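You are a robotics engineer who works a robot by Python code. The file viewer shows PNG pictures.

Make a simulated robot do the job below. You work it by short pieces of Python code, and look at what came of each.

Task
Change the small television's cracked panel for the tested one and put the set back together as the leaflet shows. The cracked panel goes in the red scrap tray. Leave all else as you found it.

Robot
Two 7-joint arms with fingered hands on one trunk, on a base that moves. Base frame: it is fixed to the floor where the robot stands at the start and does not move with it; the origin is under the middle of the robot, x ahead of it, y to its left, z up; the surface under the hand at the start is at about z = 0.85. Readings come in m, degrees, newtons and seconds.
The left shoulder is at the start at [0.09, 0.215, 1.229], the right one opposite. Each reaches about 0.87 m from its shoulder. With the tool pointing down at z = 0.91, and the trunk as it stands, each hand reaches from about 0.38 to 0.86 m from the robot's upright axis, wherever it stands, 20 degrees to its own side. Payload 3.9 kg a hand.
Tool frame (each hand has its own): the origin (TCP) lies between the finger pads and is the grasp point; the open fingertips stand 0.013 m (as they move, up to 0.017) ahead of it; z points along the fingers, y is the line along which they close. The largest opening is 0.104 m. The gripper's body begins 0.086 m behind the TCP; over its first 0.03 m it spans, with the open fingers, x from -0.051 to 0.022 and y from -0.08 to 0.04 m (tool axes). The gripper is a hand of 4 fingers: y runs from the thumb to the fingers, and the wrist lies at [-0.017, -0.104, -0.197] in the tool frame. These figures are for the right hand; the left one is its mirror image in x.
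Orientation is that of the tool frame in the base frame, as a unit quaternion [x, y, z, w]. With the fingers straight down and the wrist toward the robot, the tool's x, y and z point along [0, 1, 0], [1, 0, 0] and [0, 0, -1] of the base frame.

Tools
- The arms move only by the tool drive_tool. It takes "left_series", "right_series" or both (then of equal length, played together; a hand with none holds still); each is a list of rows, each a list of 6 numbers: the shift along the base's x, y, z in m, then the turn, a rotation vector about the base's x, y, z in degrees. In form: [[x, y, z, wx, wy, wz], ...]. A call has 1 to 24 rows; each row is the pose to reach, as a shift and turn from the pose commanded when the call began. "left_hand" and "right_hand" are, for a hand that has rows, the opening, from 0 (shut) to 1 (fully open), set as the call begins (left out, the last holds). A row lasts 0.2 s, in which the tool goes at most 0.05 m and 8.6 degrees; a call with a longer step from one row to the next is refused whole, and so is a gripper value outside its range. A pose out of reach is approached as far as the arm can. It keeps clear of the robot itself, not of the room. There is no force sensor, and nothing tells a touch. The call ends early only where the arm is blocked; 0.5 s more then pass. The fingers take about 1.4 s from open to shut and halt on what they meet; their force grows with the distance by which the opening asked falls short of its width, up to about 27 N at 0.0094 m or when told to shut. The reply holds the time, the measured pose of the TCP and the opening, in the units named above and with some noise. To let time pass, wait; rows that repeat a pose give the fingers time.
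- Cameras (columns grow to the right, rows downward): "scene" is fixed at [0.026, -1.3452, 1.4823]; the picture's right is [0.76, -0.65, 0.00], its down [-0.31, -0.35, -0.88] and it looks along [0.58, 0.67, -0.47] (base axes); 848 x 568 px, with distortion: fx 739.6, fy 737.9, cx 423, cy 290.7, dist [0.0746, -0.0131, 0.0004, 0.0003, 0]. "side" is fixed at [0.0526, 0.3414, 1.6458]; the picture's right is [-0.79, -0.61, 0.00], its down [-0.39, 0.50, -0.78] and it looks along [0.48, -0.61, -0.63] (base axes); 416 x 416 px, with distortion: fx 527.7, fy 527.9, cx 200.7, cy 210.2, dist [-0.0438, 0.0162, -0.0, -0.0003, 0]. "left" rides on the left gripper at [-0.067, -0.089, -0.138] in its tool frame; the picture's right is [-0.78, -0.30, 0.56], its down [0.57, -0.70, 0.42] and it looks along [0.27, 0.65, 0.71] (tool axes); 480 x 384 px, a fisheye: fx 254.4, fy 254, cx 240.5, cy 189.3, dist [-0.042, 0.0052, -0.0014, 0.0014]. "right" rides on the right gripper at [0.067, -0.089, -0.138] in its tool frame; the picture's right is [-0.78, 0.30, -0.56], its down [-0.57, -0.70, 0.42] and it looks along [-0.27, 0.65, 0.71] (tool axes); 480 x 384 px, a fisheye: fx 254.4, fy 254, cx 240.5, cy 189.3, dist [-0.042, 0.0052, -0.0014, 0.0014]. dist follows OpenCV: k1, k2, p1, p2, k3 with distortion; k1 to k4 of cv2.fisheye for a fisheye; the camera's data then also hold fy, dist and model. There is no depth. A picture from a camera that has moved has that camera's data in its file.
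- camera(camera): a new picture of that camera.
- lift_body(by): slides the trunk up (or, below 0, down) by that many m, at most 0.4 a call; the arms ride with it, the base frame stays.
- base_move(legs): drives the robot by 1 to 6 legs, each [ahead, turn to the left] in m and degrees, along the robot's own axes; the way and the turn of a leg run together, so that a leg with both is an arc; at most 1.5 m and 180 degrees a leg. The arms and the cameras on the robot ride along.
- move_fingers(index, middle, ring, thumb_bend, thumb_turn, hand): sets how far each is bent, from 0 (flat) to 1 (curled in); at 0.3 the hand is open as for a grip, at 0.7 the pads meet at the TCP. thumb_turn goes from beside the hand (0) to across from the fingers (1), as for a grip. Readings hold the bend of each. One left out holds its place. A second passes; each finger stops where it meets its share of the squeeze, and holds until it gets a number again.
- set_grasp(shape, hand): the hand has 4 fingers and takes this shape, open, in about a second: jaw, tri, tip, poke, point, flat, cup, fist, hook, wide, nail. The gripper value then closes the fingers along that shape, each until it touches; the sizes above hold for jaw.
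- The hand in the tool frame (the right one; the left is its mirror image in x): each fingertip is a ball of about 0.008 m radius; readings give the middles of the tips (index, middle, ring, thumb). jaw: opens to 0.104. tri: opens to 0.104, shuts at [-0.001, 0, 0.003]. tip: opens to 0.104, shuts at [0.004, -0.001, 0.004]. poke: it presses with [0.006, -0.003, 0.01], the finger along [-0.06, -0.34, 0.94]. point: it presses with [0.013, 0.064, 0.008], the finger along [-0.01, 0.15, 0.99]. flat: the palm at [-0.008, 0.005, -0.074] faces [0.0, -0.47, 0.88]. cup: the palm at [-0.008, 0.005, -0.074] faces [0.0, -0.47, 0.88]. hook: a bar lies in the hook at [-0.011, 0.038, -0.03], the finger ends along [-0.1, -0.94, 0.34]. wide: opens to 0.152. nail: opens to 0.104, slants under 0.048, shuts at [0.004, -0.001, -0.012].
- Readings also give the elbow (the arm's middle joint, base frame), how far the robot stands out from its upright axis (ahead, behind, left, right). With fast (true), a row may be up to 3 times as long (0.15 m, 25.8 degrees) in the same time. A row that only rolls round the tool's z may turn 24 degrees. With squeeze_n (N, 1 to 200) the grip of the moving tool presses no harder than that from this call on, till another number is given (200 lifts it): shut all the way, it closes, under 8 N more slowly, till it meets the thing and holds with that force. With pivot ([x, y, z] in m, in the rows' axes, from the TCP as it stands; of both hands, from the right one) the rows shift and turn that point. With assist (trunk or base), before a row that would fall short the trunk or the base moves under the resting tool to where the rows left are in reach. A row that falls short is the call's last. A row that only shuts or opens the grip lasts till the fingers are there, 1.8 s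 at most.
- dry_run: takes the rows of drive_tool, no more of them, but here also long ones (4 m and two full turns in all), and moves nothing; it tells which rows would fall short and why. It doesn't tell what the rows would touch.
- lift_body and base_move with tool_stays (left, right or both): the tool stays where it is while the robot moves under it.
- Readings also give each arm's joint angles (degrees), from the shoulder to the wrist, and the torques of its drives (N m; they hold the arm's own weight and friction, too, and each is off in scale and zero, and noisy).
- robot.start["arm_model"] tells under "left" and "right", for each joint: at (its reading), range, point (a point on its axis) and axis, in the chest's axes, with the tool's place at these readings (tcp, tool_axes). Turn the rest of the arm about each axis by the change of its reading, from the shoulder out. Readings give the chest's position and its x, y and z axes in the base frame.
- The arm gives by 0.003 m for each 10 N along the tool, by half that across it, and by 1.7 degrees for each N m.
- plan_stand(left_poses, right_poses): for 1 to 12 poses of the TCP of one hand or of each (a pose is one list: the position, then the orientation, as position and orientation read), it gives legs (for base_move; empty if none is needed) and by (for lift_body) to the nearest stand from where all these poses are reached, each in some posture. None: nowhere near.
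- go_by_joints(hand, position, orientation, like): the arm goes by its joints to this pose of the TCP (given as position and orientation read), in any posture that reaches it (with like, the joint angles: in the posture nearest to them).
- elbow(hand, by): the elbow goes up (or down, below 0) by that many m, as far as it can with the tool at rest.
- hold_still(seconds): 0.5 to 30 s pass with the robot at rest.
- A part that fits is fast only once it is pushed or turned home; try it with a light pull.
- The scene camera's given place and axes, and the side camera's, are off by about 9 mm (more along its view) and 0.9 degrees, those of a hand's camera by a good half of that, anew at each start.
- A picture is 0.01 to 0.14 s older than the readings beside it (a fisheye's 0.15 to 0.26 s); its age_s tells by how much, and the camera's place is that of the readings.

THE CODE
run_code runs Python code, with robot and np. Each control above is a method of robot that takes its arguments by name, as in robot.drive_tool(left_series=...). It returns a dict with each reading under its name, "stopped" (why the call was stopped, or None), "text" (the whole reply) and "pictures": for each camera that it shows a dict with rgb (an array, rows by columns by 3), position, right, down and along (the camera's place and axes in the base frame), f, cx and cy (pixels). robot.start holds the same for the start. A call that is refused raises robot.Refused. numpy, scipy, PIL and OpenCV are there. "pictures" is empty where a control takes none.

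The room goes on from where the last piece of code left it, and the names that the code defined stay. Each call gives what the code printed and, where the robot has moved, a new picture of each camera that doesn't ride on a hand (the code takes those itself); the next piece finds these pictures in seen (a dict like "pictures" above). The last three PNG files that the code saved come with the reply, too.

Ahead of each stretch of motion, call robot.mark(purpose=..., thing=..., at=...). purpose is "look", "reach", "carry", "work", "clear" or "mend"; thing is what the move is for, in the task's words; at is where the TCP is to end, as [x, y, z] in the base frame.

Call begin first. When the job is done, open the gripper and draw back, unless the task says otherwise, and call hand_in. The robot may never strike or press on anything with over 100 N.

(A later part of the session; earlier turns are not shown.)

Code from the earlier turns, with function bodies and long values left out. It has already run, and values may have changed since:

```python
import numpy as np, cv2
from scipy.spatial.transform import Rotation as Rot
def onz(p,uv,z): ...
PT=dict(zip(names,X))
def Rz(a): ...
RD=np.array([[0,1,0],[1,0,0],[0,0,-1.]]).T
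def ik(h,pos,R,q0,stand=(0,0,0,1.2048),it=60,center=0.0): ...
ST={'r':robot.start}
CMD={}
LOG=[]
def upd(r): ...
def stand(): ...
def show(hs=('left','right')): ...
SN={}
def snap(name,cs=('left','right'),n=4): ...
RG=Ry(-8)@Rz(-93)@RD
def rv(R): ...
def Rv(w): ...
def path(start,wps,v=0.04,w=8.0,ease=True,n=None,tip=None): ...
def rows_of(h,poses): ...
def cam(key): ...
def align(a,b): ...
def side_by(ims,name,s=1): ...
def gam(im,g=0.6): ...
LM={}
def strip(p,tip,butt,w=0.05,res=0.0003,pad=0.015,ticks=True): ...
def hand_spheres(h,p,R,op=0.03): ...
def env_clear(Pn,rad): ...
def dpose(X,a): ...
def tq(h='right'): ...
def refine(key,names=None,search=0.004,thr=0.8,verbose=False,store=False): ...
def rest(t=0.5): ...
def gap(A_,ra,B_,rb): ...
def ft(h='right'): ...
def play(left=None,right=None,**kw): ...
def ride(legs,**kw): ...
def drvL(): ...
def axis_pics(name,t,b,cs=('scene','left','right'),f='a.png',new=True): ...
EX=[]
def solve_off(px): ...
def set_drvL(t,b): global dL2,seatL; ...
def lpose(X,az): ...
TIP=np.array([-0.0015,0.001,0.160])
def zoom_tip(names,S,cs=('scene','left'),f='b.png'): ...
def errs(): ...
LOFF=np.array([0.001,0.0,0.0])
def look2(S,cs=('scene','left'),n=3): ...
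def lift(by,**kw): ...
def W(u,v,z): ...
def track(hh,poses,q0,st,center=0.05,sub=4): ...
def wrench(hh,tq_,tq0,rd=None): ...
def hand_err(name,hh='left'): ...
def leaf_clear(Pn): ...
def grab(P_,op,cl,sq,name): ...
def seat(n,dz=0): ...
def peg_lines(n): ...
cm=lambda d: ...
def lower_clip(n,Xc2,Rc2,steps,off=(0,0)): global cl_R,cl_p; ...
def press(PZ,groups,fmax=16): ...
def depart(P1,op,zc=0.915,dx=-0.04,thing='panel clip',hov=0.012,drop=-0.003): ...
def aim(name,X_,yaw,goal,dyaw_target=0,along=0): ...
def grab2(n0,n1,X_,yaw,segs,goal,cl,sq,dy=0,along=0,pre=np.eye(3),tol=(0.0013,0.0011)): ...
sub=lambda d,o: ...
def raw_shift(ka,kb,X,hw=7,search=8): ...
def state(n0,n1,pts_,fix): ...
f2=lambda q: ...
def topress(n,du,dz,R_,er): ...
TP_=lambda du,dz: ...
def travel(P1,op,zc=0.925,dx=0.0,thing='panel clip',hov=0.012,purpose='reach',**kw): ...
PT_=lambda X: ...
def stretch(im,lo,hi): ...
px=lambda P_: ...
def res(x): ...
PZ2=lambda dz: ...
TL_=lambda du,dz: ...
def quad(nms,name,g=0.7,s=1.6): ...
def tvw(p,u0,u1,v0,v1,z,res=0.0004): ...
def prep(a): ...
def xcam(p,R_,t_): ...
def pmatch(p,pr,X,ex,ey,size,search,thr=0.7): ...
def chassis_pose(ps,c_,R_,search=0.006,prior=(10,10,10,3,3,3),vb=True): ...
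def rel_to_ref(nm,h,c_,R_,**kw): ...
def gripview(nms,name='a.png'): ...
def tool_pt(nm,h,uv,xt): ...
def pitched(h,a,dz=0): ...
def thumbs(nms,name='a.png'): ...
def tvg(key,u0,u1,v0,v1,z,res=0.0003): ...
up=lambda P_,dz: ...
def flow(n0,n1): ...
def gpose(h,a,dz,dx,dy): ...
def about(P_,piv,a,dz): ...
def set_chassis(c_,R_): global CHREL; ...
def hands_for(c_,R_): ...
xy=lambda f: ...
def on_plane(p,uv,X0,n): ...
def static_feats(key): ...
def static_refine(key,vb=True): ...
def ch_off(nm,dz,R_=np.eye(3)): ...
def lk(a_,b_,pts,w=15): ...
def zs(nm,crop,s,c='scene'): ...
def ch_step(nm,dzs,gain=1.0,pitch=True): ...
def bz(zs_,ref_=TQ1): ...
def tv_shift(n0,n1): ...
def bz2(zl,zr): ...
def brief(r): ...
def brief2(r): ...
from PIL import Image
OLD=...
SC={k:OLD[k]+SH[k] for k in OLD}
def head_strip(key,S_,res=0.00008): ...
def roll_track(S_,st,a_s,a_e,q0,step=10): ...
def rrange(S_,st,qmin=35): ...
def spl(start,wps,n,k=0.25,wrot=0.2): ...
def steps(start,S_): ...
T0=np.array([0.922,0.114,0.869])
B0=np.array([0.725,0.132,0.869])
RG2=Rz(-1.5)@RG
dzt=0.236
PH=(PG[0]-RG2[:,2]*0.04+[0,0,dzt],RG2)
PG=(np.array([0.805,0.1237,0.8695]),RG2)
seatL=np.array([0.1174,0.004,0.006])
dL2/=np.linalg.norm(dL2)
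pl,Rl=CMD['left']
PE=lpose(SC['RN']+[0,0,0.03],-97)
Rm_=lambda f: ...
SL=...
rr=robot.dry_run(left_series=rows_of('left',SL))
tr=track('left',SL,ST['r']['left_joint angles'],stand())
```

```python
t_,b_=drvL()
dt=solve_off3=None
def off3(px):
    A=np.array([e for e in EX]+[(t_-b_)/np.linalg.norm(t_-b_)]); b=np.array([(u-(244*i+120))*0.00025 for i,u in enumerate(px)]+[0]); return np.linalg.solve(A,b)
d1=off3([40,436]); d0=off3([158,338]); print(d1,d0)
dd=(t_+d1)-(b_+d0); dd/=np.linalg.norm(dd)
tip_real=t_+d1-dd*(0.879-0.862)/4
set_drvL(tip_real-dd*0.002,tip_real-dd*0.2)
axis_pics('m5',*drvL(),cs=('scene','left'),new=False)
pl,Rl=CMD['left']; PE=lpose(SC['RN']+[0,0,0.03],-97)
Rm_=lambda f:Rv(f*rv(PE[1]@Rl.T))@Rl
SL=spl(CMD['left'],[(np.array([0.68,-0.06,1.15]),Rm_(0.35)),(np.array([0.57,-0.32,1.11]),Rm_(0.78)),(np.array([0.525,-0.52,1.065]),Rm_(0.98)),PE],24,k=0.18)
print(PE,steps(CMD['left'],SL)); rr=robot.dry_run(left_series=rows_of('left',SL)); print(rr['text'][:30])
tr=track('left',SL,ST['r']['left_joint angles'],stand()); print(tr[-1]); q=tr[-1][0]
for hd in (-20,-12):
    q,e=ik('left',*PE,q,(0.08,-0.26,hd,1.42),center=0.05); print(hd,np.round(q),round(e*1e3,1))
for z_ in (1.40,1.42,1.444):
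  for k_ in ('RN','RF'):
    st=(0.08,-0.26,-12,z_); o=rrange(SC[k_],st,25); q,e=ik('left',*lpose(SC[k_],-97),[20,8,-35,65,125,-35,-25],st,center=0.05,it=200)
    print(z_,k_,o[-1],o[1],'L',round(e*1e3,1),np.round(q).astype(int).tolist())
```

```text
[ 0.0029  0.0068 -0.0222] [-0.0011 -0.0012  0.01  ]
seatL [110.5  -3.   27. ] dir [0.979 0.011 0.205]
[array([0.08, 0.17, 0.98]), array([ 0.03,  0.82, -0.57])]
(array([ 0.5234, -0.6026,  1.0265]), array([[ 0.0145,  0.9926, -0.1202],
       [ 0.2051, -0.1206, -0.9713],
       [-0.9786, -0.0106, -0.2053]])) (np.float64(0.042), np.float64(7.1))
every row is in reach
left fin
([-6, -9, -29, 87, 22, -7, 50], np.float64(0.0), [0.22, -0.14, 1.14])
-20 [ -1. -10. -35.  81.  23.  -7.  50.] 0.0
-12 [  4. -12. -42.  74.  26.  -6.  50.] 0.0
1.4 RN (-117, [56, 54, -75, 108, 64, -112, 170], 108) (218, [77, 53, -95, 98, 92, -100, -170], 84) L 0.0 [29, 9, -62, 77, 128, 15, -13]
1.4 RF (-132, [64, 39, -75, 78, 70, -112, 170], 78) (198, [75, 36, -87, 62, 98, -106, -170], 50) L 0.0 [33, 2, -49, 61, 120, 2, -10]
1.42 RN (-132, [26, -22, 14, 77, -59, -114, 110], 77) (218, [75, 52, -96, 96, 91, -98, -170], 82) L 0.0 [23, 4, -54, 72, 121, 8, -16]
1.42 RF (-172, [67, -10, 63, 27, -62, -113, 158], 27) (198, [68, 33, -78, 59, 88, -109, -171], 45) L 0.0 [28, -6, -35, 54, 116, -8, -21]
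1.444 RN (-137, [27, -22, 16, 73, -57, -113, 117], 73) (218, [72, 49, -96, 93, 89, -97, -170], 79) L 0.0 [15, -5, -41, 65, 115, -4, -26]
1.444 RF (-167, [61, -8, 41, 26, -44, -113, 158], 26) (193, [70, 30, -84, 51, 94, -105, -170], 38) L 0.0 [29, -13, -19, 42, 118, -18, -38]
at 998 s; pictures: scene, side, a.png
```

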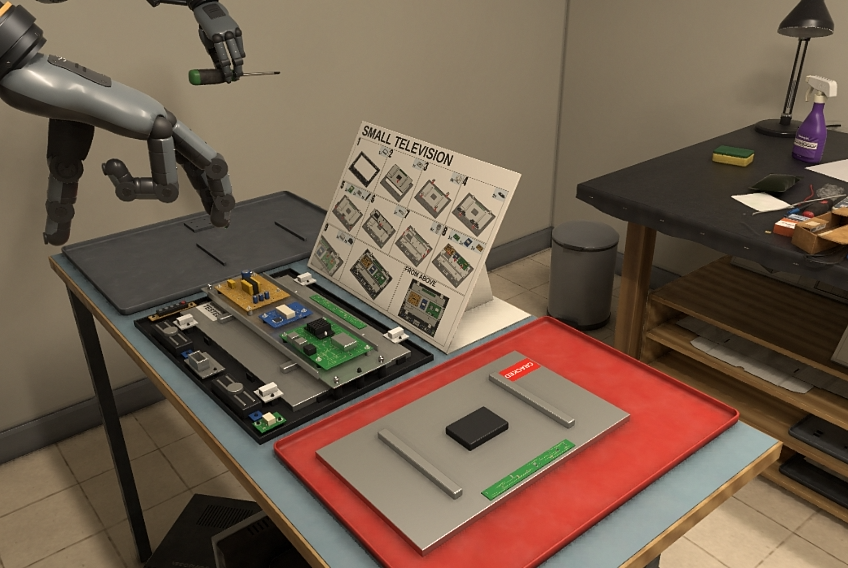

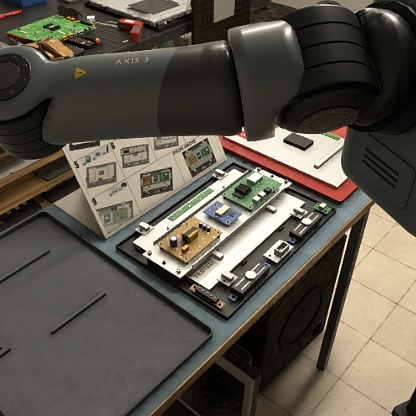

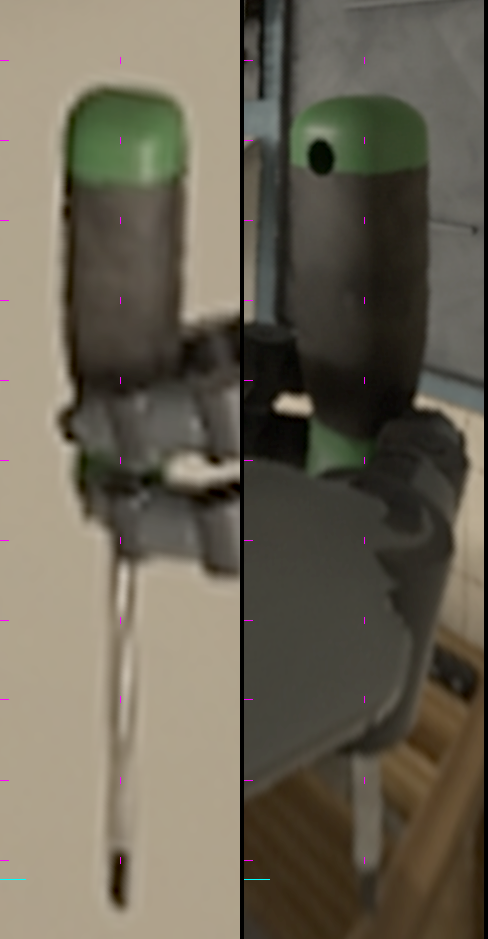

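```python
seatL=seatL+dL2*0.006; print(seatL)
pl,Rl=CMD['left']; PE=lpose(SC['RN']+[0,0,0.022],-101)
Rm_=lambda f:Rv(f*rv(PE[1]@Rl.T))@Rl
SL=spl(CMD['left'],[(np.array([0.68,-0.06,1.15]),Rm_(0.35)),(np.array([0.57,-0.32,1.12]),Rm_(0.78)),(np.array([0.525,-0.53,1.075]),Rm_(0.98)),PE],24,k=0.18)
print(steps(CMD['left'],SL),np.round([P_[0]+P_[1]@seatL for P_ in SL[-6:]],3)); rr=robot.dry_run(left_series=rows_of('left',SL)); print(rr['text'][:30])
if rr['text'].startswith('every'):
    robot.mark(purpose='carry',thing='screwdriver',at=[float(v) for v in PE[0]])
    play(left=SL)
    ride([[0,15.5]],tool_stays='left'); rest(); errs(); ft('left')
    snap('m6',('scene','side','left','right'),4)
    axis_pics('m6',*drvL(),cs=('scene','side','left'),new=False)
```

```text
[ 0.1164 -0.0029  0.0283]
(np.float64(0.043), np.float64(7.1)) [[ 0.533 -0.476  0.971]
 [ 0.525 -0.519  0.959]
 [ 0.521 -0.556  0.943]
 [ 0.519 -0.585  0.922]
 [ 0.519 -0.601  0.909]
 [ 0.519 -0.606  0.905]]
every row is in reach
left fin
left [ 0.5229 -0.6028  1.0241] w 0.0183 q [22.6, 27.6, -56.2, 92.0, 130.0, 20.0, -9.5]  err mm [-0.7  0.1 -0.4] deg [-0.04 -0.14 -0.22]
t 1003.1 stand [  0.0792  -0.2603 -28.0539   1.4211]
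left [ 0.523  -0.6036  1.0243] w 0.0183 q [33.2, 12.1, -64.5, 77.7, 130.9, 13.7, -10.2]  err mm [-0.6 -0.7 -0.2] deg [0.09 0.04 0.15]
right [ 0.3667 -0.7129  1.2578] w 0.1009 q [50.4, 146.9, -77.4, 134.6, -48.9, 22.7, 156.8]  err mm [ 0.3 -0.4  0.4] deg [0.03 0.02 0.01]
t 1006.3 stand [  0.0793  -0.2603 -12.5742   1.4211]
left err [-1.1 -0.9 -0.2] rot [0.1 0.  0.1] w 0.0183  right err [-0.2 -0.7  0.4] rot [ 0.   0.  -0.1] w 0.1009  
[[-7.9, 16.6, 4.0], [11.2, 16.3, 3.2], [29.9, -4.5, -64.1], [0.0, -18.9, 2.4]] [0.63, 0.64, 1.0, 0.61, 1.0] 0.0183
[array([ 0.83, -0.56,  0.  ]), array([-0.9 , -0.44, -0.  ]), array([-0.91, -0.41, -0.  ])]
at 1007 s; pictures: scene, side, a.png
```

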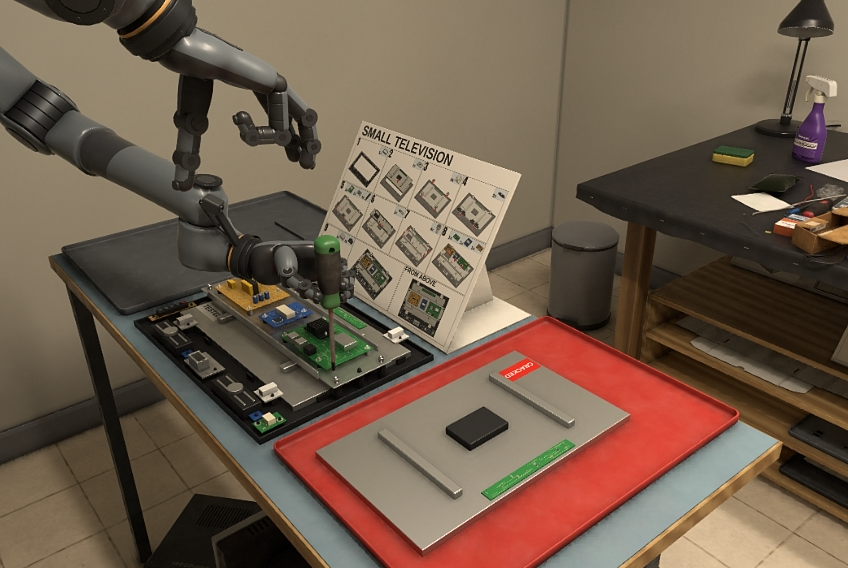

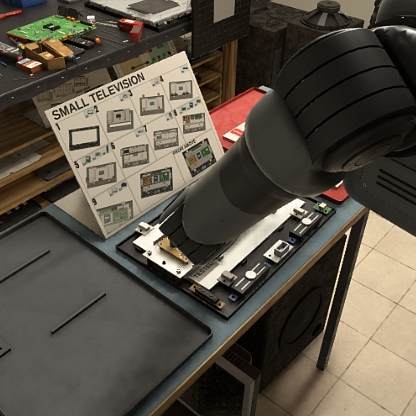

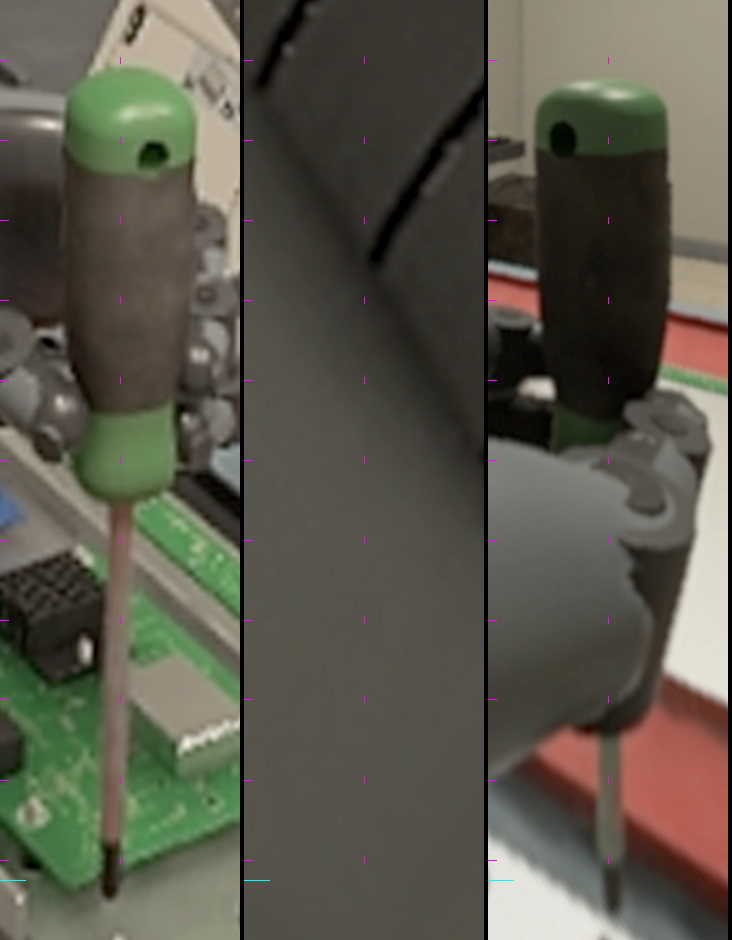

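```python
print(LM['gh1'],LM['dR'])
im=np.hstack([gam(SN['m6','left']['rgb'],0.7),gam(SN['m6','right']['rgb'],0.7)])
Image.fromarray(cv2.resize(im,None,fx=2,fy=2,interpolation=cv2.INTER_CUBIC)).save('b.png')
```

```text
{'size': 0.02, 'ref': ('s8', 'right'), 'ex': array([ 0., -1.,  0.]), 'ey': array([-1.,  0.,  0.]), 'grp': 'chassis', 'uv': array([191.4743, 365.7683])} {'size': 0.032, 'ref': ('d4', 'left'), 'ex': array([ 0., -1.,  0.]), 'ey': array([-1.,  0.,  0.]), 'grp': 'tv', 'uv': array([318.25, 253.25])}
at 1007 s; pictures: b.png
```

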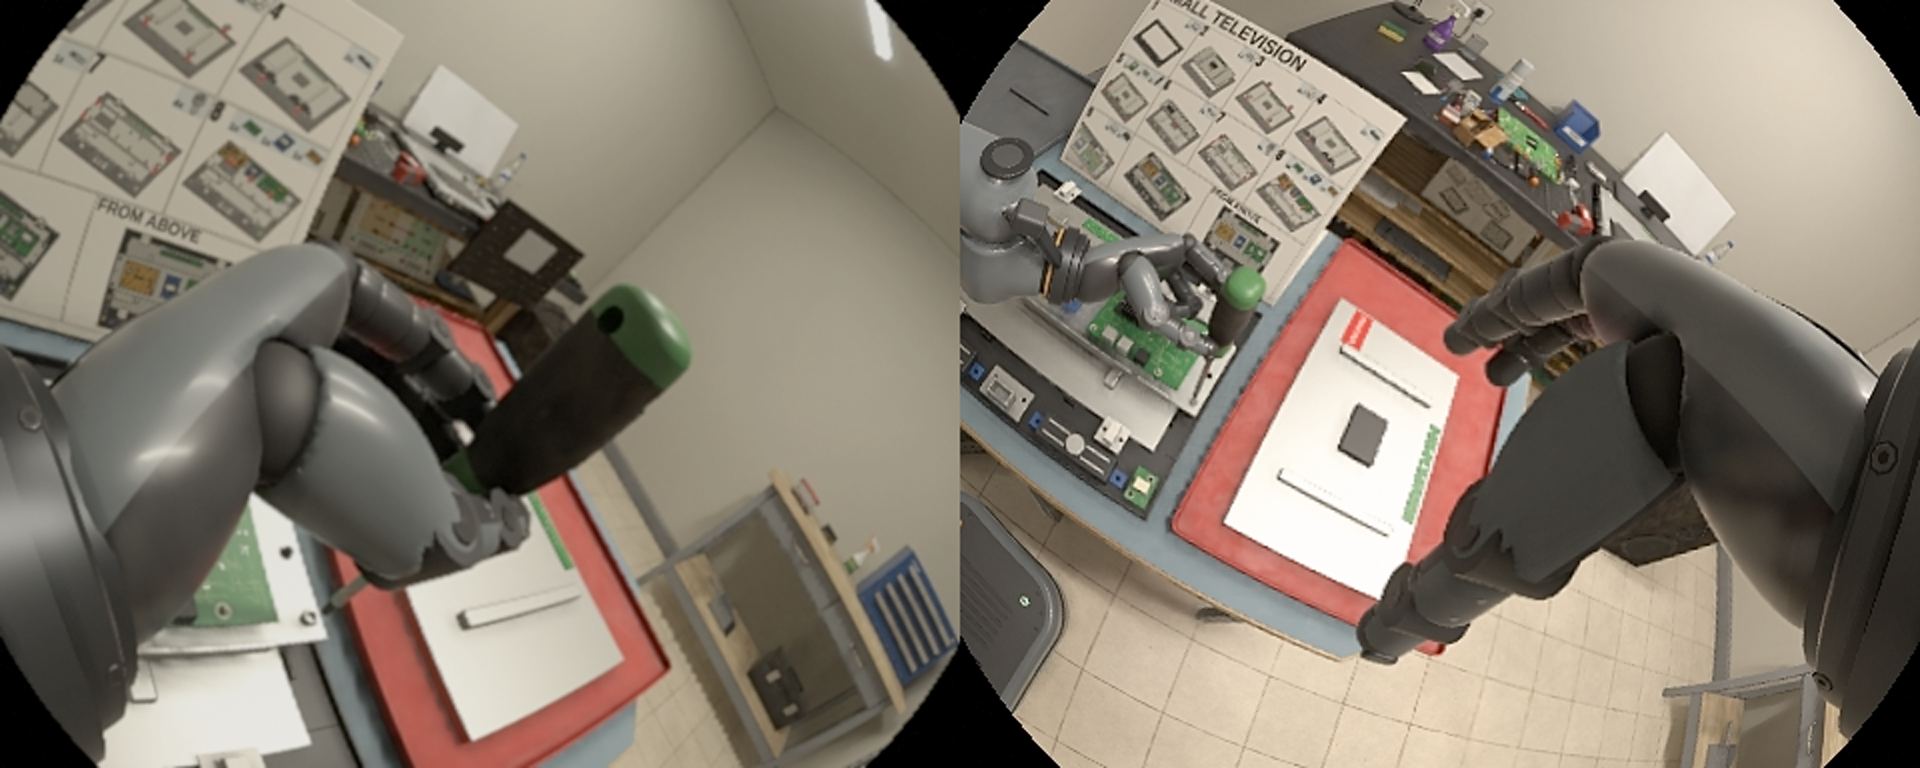

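```python
PT_OLD={n:PT[n].copy() for n in PT}
cT=W(0,0,0.0)
def mv(X,d): return cT+Rz(d[2])@(np.array(X)-cT)+[d[0]*1e-3,d[1]*1e-3,0]
for n in LM:
    if LM[n]['grp']=='tv': PT[n]=mv(PT_OLD[n],(-4.1,0.1,-0.2))
    if LM[n]['grp']=='chassis': PT[n]=mv(PT_OLD[n],(-4.3,0.4,-0.15))
DEAD={'panel','tested'}
SC={k_:mv(OLD[k_],(-4.3,0.4,-0.15)) for k_ in OLD}; print(SC)
for k_ in (('m6','left'),('m6','right'),('m0','left'),('m0','right')):
    ob=refine(k_,search=0.008,verbose=True); ob=refine(k_,search=0.003,verbose=True)
    for g_ in ('fix','tv','chassis'):
        r_=[onz(cam(k_),ob[n],PT[n][2])[0]-PT[n] for n in ob if LM[n]['grp']==g_]
        if r_: print('   ',g_,len(r_),np.round(np.median(r_,0)*1e3,2))
axis_pics('m6',*drvL(),cs=('scene','left','right'),new=False)
Image.fromarray(np.hstack([head_strip(k_,SC['RN']) for k_ in (('m1','scene'),('m6','scene'),('m6','left'),('m6','right'))]+[head_strip(k_,SC['RF']) for k_ in (('m1','scene'),('m5','side'))])).save('b.png')
```

```text
{'LN': array([ 0.531 , -0.2127,  0.8827]), 'LF': array([ 0.6111, -0.2156,  0.8832]), 'RN': array([ 0.5188, -0.6059,  0.8828]), 'RF': array([ 0.5993, -0.6086,  0.8827])}
('m6', 'left') 9 [-0.4 -1.   1. ] [ 0.03 -0.02 -0.15] med 0.13
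('m6', 'left') 9 [-0.4 -0.8  0.9] [ 0.01 -0.03 -0.17] med 0.09
    fix 7 [ 0.02 -0.03  0.  ]
    chassis 2 [-0.15  0.11  0.  ]
('m6', 'right') 28 [-1.7 -0.7  0.5] [ 0.01  0.02 -0.04] med 0.11
('m6', 'right') 28 [-1.6 -0.7  0.6] [ 0.    0.03 -0.03] med 0.09
    fix 20 [0.02 0.06 0.  ]
    tv 8 [ 0.02 -0.08  0.  ]
('m0', 'left') 12 [-1.  -0.1 -1.1] [ 0.08  0.02 -0.07] med 0.18
('m0', 'left') 12 [-0.9 -0.2 -1.1] [ 0.08  0.04 -0.08] med 0.08
    fix 8 [-0.13 -0.11  0.  ]
    tv 3 [-0.3   0.06  0.  ]
    chassis 1 [0.72 0.91 0.  ]
('m0', 'right') 10 [ 0.3 -0.8 -1. ] [ 0.02 -0.06 -0.16] med 0.27
('m0', 'right') 10 [ 0.3 -0.7 -1. ] [ 0.01 -0.04 -0.16] med 0.19
    fix 8 [-0.02  0.    0.  ]
    tv 1 [-0.06 -0.12  0.  ]
    chassis 1 [-0.65  0.97  0.  ]
[array([ 0.83, -0.56,  0.  ]), array([-0.91, -0.42, -0.  ]), array([ 0.14, -0.99,  0.  ])]
Traceback (most recent call last):
  File "code350", line 15, in <module>
    Image.fromarray(np.hstack([head_strip(k_,SC['RN']) for k_ in (('m1','scene'),('m6','scene'),('m6','left'),('m6','right'))]+[head_strip(k_,SC['RF']) for k_ in (('m1','scene'),('m5','side'))])).save('b.png')
                                                                                                                                ~~~~~~~~~~^^^^^^^^^^^^^
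  File "code337", line 5, in head_strip
    im,ex=strip(cam(key),S_+[0,0,-0.008],S_+[0,0,0.012],w=0.02,res=res,pad=0.0,ticks=False)
                ~~~^^^^^
  File "code15", line 19, in cam
    def cam(key): return mount(SN[key],MT[key[1]],EP.get(key,np.zeros(6)))
                               ~~^^^^^
KeyError: ('m5', 'side')
at 1007 s; pictures: a.png
```

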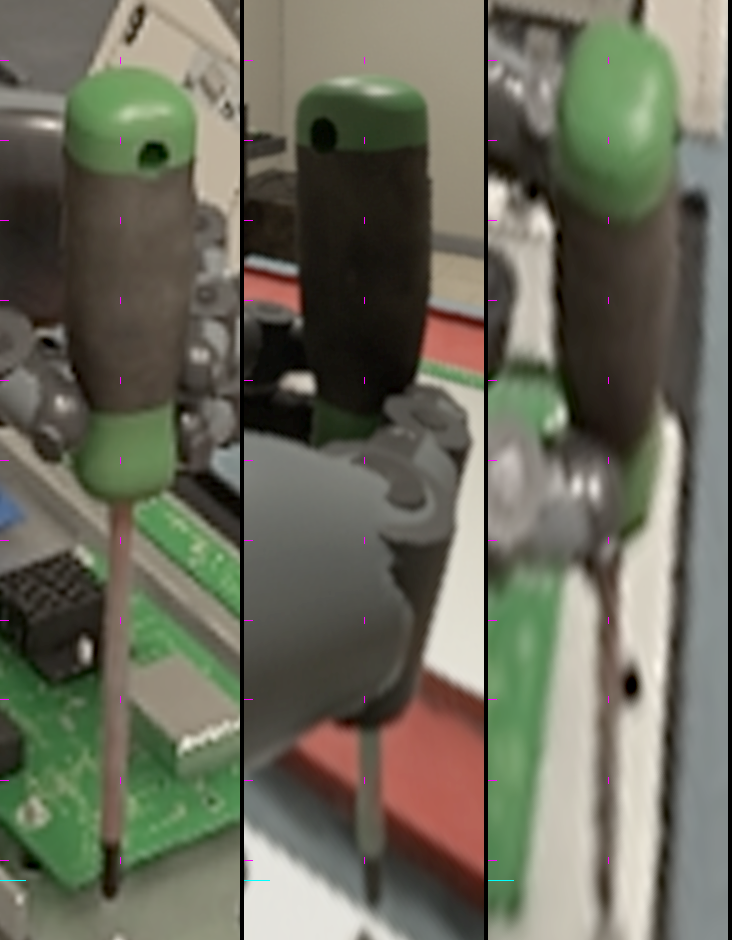

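```python
t_,b_=drvL(); dt=solve_off([110,373,605]); db=solve_off([131,363,619])
set_drvL(t_+dt-[0,0,0.003],b_+db-[0,0,0.003]); t_,b_=drvL(); print(t_,b_)
st=stand()
for a_ in (190,200):
    tr=track('right',[dpose(SC['RN']+[0,0,z],a_) for z in (0.003,0.05,0.1,0.15)],[86,47,-120,76,-60,82,11],st,center=0.02); print(a_,tr)
A=list(range(200,-111,-20)); tr=track('right',[dpose(SC['RN']+[0,0,0.003],a) for a in A],[86,47,-120,76,-60,82,11],st,center=0.03)
for a,t in zip(A,tr): print(a,t)
print(ST['r']['right_elbow'] if 'right_elbow' in ST['r'] else [k for k in ST['r']])
```

```text
off [-2.7  0.4] res [ 0.  0. -0.]
off [ 1.5 -2.6] res [-0. -0.  0.]
seatL [119.3  -5.6  29. ] dir [ 0.981 -0.012  0.195]
[ 0.5161 -0.6054  0.9018] [ 0.5203 -0.6084  1.1067]
190 [([86, 45, -119, 64, -60, 89, 1], np.float64(0.0), [0.35, -0.66, 1.44]), ([89, 50, -116, 69, -62, 94, 3], np.float64(0.0), [0.34, -0.68, 1.46]), ([93, 54, -113, 73, -62, 99, 4], np.float64(0.0), [0.33, -0.68, 1.49]), ([97, 57, -111, 75, -61, 103, 5], np.float64(0.0), [0.32, -0.69, 1.51])]
200 [([87, 44, -120, 67, -65, 88, -4], np.float64(0.0), [0.36, -0.66, 1.45]), ([91, 49, -116, 71, -66, 93, -3], np.float64(0.0), [0.35, -0.67, 1.47]), ([95, 53, -114, 75, -66, 98, -2], np.float64(0.0), [0.33, -0.68, 1.49]), ([99, 56, -112, 77, -65, 103, -2], np.float64(0.0), [0.32, -0.69, 1.52])]
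200 ([87, 44, -119, 66, -65, 89, -4], np.float64(0.0), [0.36, -0.66, 1.45])
180 ([82, 47, -113, 62, -59, 91, 8], np.float64(0.0), [0.35, -0.67, 1.42])
160 ([77, 50, -108, 60, -53, 90, 21], np.float64(0.0), [0.33, -0.69, 1.41])
140 ([72, 55, -103, 62, -48, 85, 35], np.float64(0.0), [0.31, -0.71, 1.4])
120 ([68, 61, -98, 67, -44, 77, 50], np.float64(0.0), [0.28, -0.73, 1.4])
100 ([63, 67, -94, 74, -41, 66, 64], np.float64(0.0), [0.25, -0.75, 1.4])
80 ([59, 74, -92, 83, -39, 52, 78], np.float64(0.0), [0.22, -0.77, 1.41])
60 ([57, 79, -91, 92, -40, 36, 94], np.float64(0.0), [0.19, -0.77, 1.42])
40 ([60, 83, -97, 99, -47, 20, 117], np.float64(0.0), [0.18, -0.78, 1.43])
20 ([90, 79, -132, 104, -65, 2, 162], np.float64(0.1), [0.22, -0.76, 1.5])
0 ([89, 80, -135, 119, 0, -27, 111], np.float64(0.0), [0.21, -0.76, 1.49])
-20 ([78, 79, -122, 124, 13, -47, 114], np.float64(0.0), [0.21, -0.77, 1.46])
-40 ([71, 74, -110, 125, 23, -66, 123], np.float64(0.0), [0.23, -0.76, 1.44])
-60 ([65, 68, -100, 123, 33, -82, 134], np.float64(0.0), [0.25, -0.75, 1.41])
-80 ([62, 62, -92, 118, 44, -94, 146], np.float64(0.0), [0.26, -0.74, 1.38])
-100 ([60, 57, -85, 111, 55, -103, 159], np.float64(0.0), [0.28, -0.72, 1.36])
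[-0.0449, -0.6615, 1.601]
at 1007 s; pictures: none, as the robot has not moved
```

```python
A0=195
XH=t_+(b_-t_)*0.78; XH[2]=t_[2]      # axis point at the grip's height, referred to the seat height
PA=dpose(XH+[0,0,0.115],A0); print(PA[0])
robot.mark(purpose='reach',thing='screwdriver',at=[float(v) for v in dpose(XH,A0)[0]])
upd(robot.go_by_joints(hand='right',position=[float(v) for v in PA[0]],orientation=[float(v) for v in Rot.from_matrix(PA[1]).as_quat()],like=[92,58,-108,78,-62,101,4]))
CMD['right']=PA; rest(); show(); ft('left')
snap('m7',('scene','left','right'),3)
for c_ in ('left','right'): refine(('m7',c_),search=0.008,verbose=True)
print(hand_err('m7','right'),hand_err('m7','left'))
axis_pics('m7',*drvL(),cs=('scene','left','right'),new=False)
```

```text
[ 0.5207 -0.6089  1.1768]
left [ 0.5229 -0.6036  1.0241] w 0.0183 q [33.6, 12.4, -64.9, 78.0, 131.6, 14.1, -10.4]  err mm [-0.7 -0.7 -0.4] deg [0.09 0.04 0.15]
right [ 0.521  -0.6088  1.1776] w 0.1009 q [94.7, 56.5, -108.8, 75.5, -65.8, 103.4, 1.9]  err mm [0.3 0.1 0.8] deg [ 0.    0.   -0.05]
t 1010.7 stand [  0.0791  -0.2591 -12.609    1.419 ]
[[-7.9, 16.6, 4.0], [11.2, 16.3, 3.2], [29.9, -4.5, -64.1], [0.0, -18.9, 2.4]] [0.63, 0.64, 1.0, 0.61, 1.0] 0.0183
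('m7', 'left') 9 [-0.6 -1.   1.1] [ 0.01 -0.03 -0.17] med 0.13
('m7', 'right') 5 [-0.2 -0.6 -0.2] [-0.06  0.04 -0.04] med 0.15
[-0.     -0.0006  0.0007] [-0.0017 -0.0019  0.0008]
[array([ 0.82, -0.57, -0.03]), array([-0.91, -0.42,  0.01]), array([0.35, 0.94, 0.01])]
at 1011 s; pictures: scene, side, a.png
```

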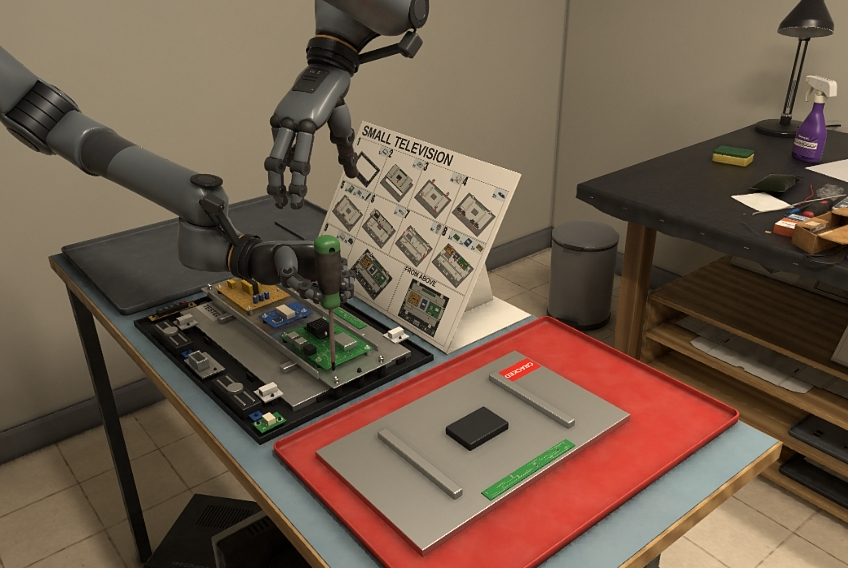

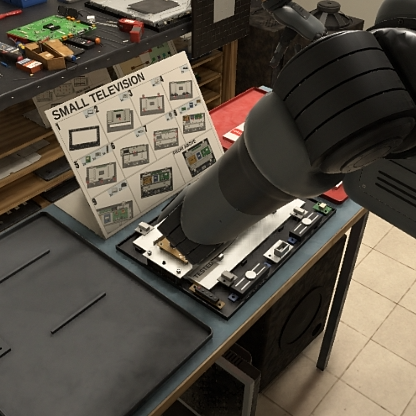

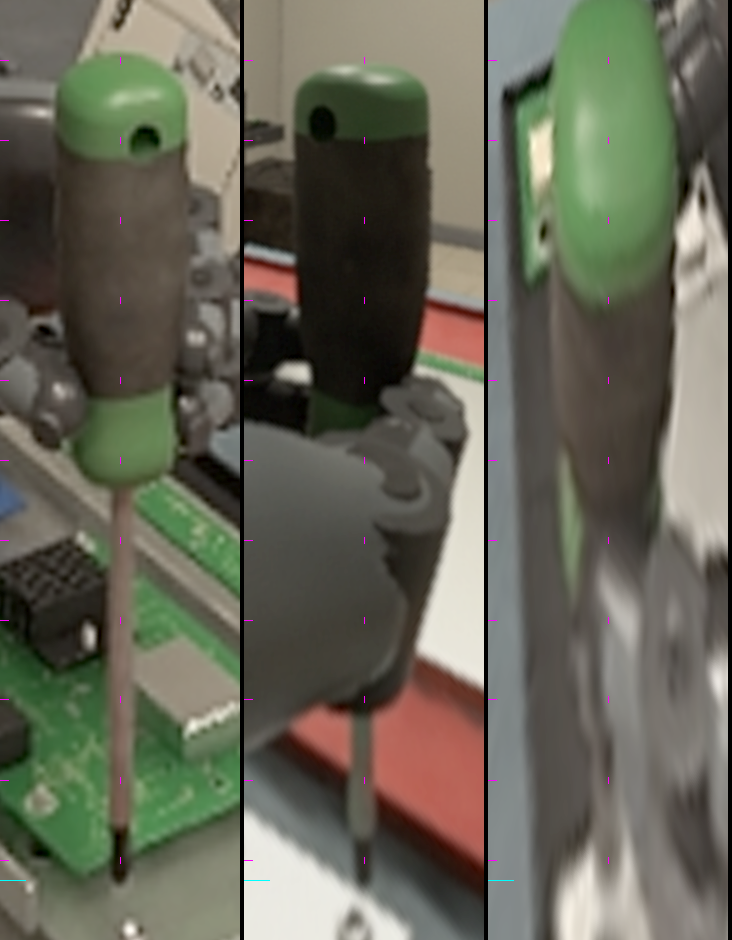

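```python
t_,b_=drvL(); dd=(t_-b_)/np.linalg.norm(t_-b_); Rg=align([0,0,-1],dd)@Rz(A0)@RD
PGR=(t_-Rg@TIP+[0,0.0004,-0.0005],Rg)
SR=spl(CMD['right'],[(PGR[0]-dd*0.06,Rg),PGR],8,k=0.3); print(steps(CMD['right'],SR))
play(right=SR,rh=0.55)
play(right=[PGR],rh=0.16); ft('right')
snap('m8',('scene',),3)
play(left=[CMD['left']],lh=0.4); rest(); errs(); ft('right'); ft('left')
snap('m9',('scene','left','right'),3)
for c_ in ('left','right'): refine(('m9',c_),search=0.008,verbose=True)
axis_pics('m9',t_,b_,cs=('scene','left','right'),new=False)
```

```text
(np.float64(0.019), np.float64(0.6))
right [ 0.5215 -0.6078  1.0615] w 0.0572 q [83.0, 47.3, -110.1, 65.0, -68.2, 95.0, -1.1]  err mm [0.8 0.7 0.3] deg [-0.03  0.08 -0.05]
t 1012.8 stand [  0.0789  -0.2593 -12.609    1.419 ]
right [ 0.5219 -0.6075  1.0616] w 0.0237 q [83.0, 47.3, -110.1, 65.0, -68.2, 95.0, -1.0]  err mm [1.2 1.  0.4] deg [-0.01 -0.08 -0.21]
t 1014.3 stand [  0.079   -0.2592 -12.6034   1.419 ]
[[7.7, 17.9, 3.4], [-10.9, 19.9, 3.5], [-30.0, -7.5, -59.3], [-0.3, -21.5, 3.3]] [0.62, 0.61, 0.98, 0.6, 1.0] 0.0237
left [ 0.5226 -0.6045  1.0242] w 0.0422 q [33.6, 12.4, -64.9, 78.1, 131.6, 14.1, -10.4]  err mm [-1.  -1.6 -0.3] deg [0.09 0.04 0.15]
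t 1016.0 stand [  0.079   -0.2592 -12.609    1.419 ]
left err [-1.  -1.5 -0.4] rot [0.1 0.  0.1] w 0.0422  right err [0.8 1.1 0.4] rot [-0.   0.1 -0. ] w 0.0225  
[[7.7, 17.9, 3.4], [-11.1, 19.8, 3.6], [-30.6, -3.5, -65.0], [0.5, -23.0, 3.1]] [0.62, 0.61, 1.0, 0.6, 1.0] 0.0225
[[-9.5, 28.4, 3.7], [10.6, 28.7, 3.7], [29.5, -6.5, -53.4], [0.1, -29.7, 2.8]] [0.54, 0.55, 0.95, 0.53, 1.0] 0.0422
('m9', 'left') 9 [-0.5 -0.9  1.1] [ 0.01 -0.03 -0.18] med 0.11
('m9', 'right') 4 [-0.4 -0.8  0.5] [ 0.03  0.04 -0.2 ] med 0.23
[array([ 0.82, -0.57, -0.03]), array([-0.91, -0.42,  0.01]), array([0.36, 0.93, 0.01])]
at 1017 s; pictures: scene, side, a.png
```

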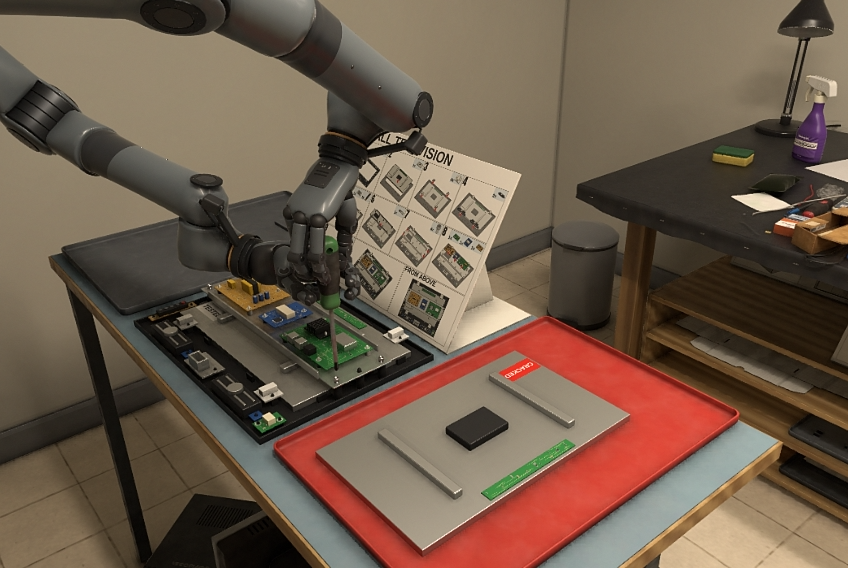

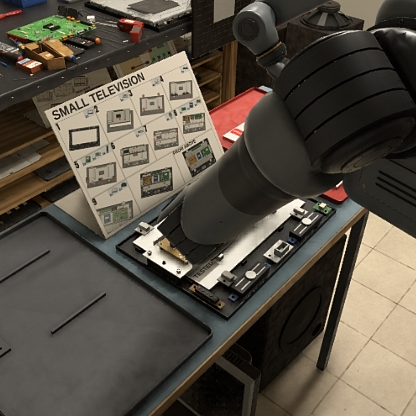

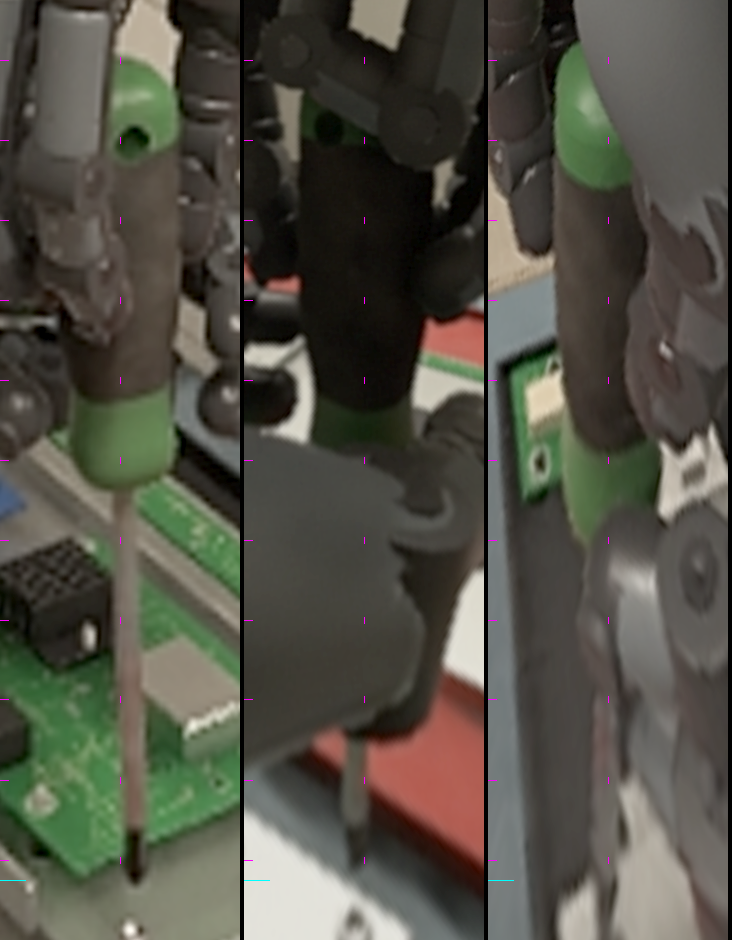

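```python
d_tip=solve_off([135,357,604]); tipR=t_+d_tip; print(tipR)
def setL(dy,dz,y0=-0.0025,z0=0.002,L_=0.118):
    global seatL,dL2
    dL2=np.array([1,dy,dz]); dL2/=np.linalg.norm(dL2); seatL=np.array([0,y0,z0])+dL2*L_
keep=(seatL.copy(),dL2.copy())
S_=SC['RN']
for nm,args in (('old',(0.0739,0.0718,-0.0027,0.0004,0.118)),('11deg',(0.0,0.195,-0.0025,0.003,0.119)),('mid',(0.03,0.09))):
    setL(*args); o=[]
    for a in range(200,-111,-20):
        g1=gap(*hand_spheres('left',*lpose(S_+LOFF-[0,0,0.001],-99),0.036),*hand_spheres('right',*dpose(S_-[0,0,0.0015],a),0.025))
        g2=gap(*hand_spheres('left',*lpose(S_+LOFF-[0,0,0.001],-99),0.02),*hand_spheres('right',*dpose(S_-[0,0,0.0015],a),0.045))
        o.append(round(min(g1,g2)*1e3))
    print(nm,o)
seatL,dL2=keep
Image.fromarray(np.hstack([head_strip(k_,SC['RN']) for k_ in (('m1','scene'),('m9','scene'),('m6','left'),('m9','left'),('m6','right'),('m9','right'))])).save('b.png')
print(tq())
print([ (round(r['time_s']),round(r['right_joint torques'][6],2)) for r in LOG if 300<r['time_s']<465])
```

```text
off [ 3.  -2.3] res [-0. -0. -0.]
[ 0.5191 -0.6076  0.9018]
old [14, 12, 12, 12, 14, 12, 14, 16, 14, 12, 11, 13, 12, 12, 15, 20]
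11deg [8, 9, 9, 10, 11, 9, 11, 10, 8, 9, 8, 10, 9, 9, 12, 18]
mid [13, 11, 11, 13, 15, 13, 15, 14, 12, 11, 11, 12, 10, 11, 15, 19]
[19.07  5.37  6.3  -3.31  0.75  0.85  0.08]
[(302, 0.07), (302, 0.1), (304, 0.08), (305, 0.1), (306, 0.07), (307, 0.08), (308, 0.17), (309, 0.1), (310, 0.11), (310, 0.08), (312, 0.13), (312, 0.1), (313, 0.04), (318, 0.03), (318, 0.08), (319, 0.1), (324, 0.06), (325, 0.05), (330, 0.12), (331, 0.11), (336, 0.1), (338, 0.15), (343, 0.1), (345, 0.08), (350, 0.07), (352, 0.09), (357, 0.14), (358, 0.06), (363, 0.03), (364, 0.06), (369, 0.08), (370, 0.1), (374, 0.04), (375, 0.1), (376, 0.08), (376, 0.07), (378, 0.02), (378, 0.05), (383, 0.01), (384, 0.1), (389, 0.11), (391, 0.13), (397, 0.1), (398, 0.12), (402, 0.08), (404, 0.09), (409, 0.07), (410, 0.09), (415, 0.03), (417, 0.16), (422, 0.1), (424, 0.02), (428, 0.11), (430, 0.09), (435, 0.09), (436, 0.04), (442, 0.05), (444, 0.15), (449, -0.04), (451, 0.12), (455, 0.08), (457, 0.14), (462, 0.04), (462, 0.06), (464, 0.03)]
at 1017 s; pictures: b.png
```

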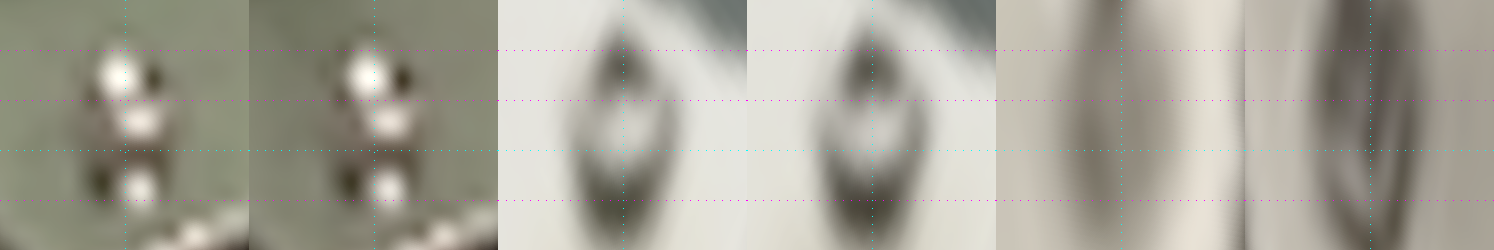

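```python
setL(0.03,0.09); S_=SC['RN']; hh_=0.0032; AZ=-99
robot.mark(purpose='work',thing='chassis screw (near right)',at=[float(v) for v in dpose(S_+[0,0,hh_],A0)[0]])
pr,Rr=CMD['right']; PR=(pr+(S_+[0,0,hh_+0.0045]-tipR),Rr)
PLh=lpose(S_+LOFF+[0,0,hh_+0.0045-0.001],AZ)
play(left=spl(CMD['left'],[PLh],4,k=0.4),right=spl(CMD['right'],[PR],4,k=0.4)); rest()
nm,d=look2(S_,('scene','left'),3)
zoom_tip([nm],S_)
```

```text
left [ 0.5208 -0.6038  1.0071] w 0.0422 q [36.2, 9.2, -76.7, 71.2, 101.8, 25.8, 29.5]  err mm [-1.8  0.5 -0.5] deg [ 0.12 -0.06  0.15]
right [ 0.521  -0.6059  1.05  ] w 0.0225 q [81.7, 46.0, -110.2, 63.7, -68.4, 94.0, -1.1]  err mm [0.6 0.9 0.1] deg [-0.03  0.08 -0.21]
t 1018.2 stand [  0.0803  -0.2604 -12.6034   1.4214]
h77 scene  0.7 (-0.8, 0.13, az  -34) | left -0.1 (-0.1, 0.58, az -155) -> [ 0.5 -0.6]
   bit 7.15 collar 7.68 t7 0.12
left err [-2.   0.2 -0.4] rot [ 0.2 -0.1  0.2] w 0.0422  right err [ 0.5  0.9 -0.1] rot [-0.   0.1 -0. ] w 0.0225
at 1019 s; pictures: scene, side, b.png
```

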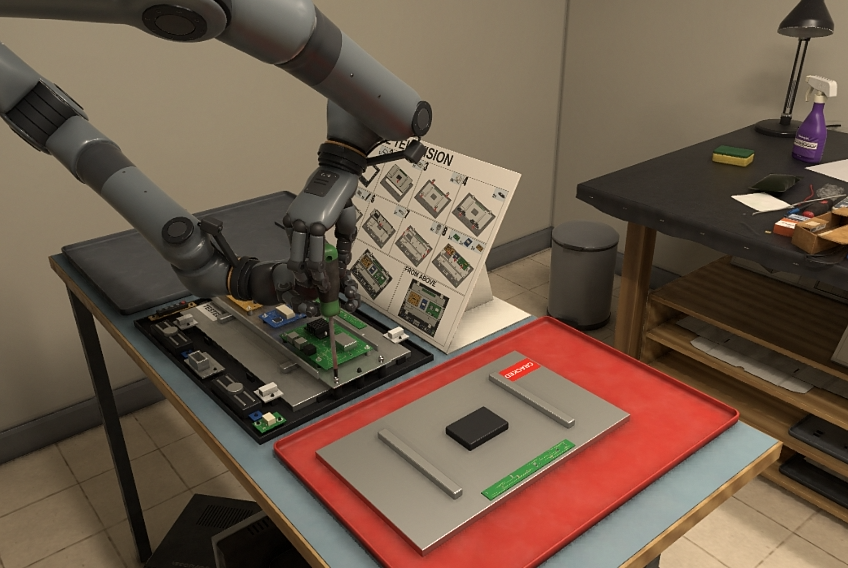

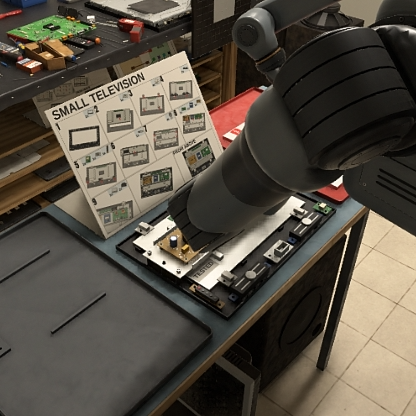

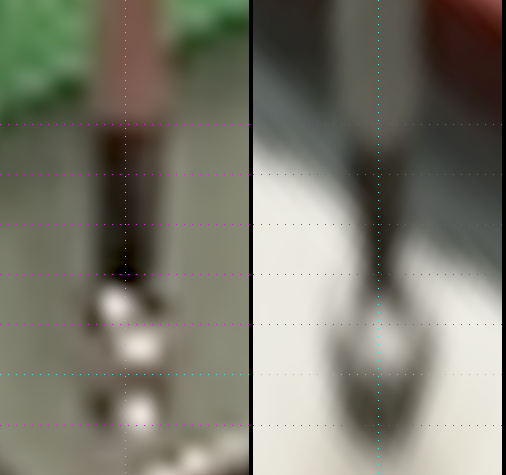

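```python
tq0=tq('right')
pr,Rr=CMD['right']; PR=(pr+[-0.0006,0.0003,-0.0045],Rr)
PLh=lpose(S_+LOFF+[0,0,hh_-0.001],AZ)
play(left=path(CMD['left'],[PLh],n=3,ease=False),right=[(pr+[-0.0006,0.0003,-0.001],Rr),(pr+[-0.0006,0.0003,-0.003],Rr),PR],quiet=True); rest()
nm2,d=look2(S_,('scene','left'),3); print(wrench('right',tq('right'),tq0))
zoom_tip([nm,nm2],S_)
```

```text
h78 scene  0.6 (-1.0, 0.20, az  -34) | left  0.7 ( 0.0, 0.59, az -155) -> [-0. -1.]
   bit 4.21 collar 4.88 t7 0.09
left err [-1.5 -2.8 -0.5] rot [ 0.2 -0.2  0.1] w 0.0422  right err [-1.4  0.2  1. ] rot [-0.  -0.1 -0.2] w 0.0223  
[-0.4  1.  -4.1]
at 1020 s; pictures: scene, side, b.png
```

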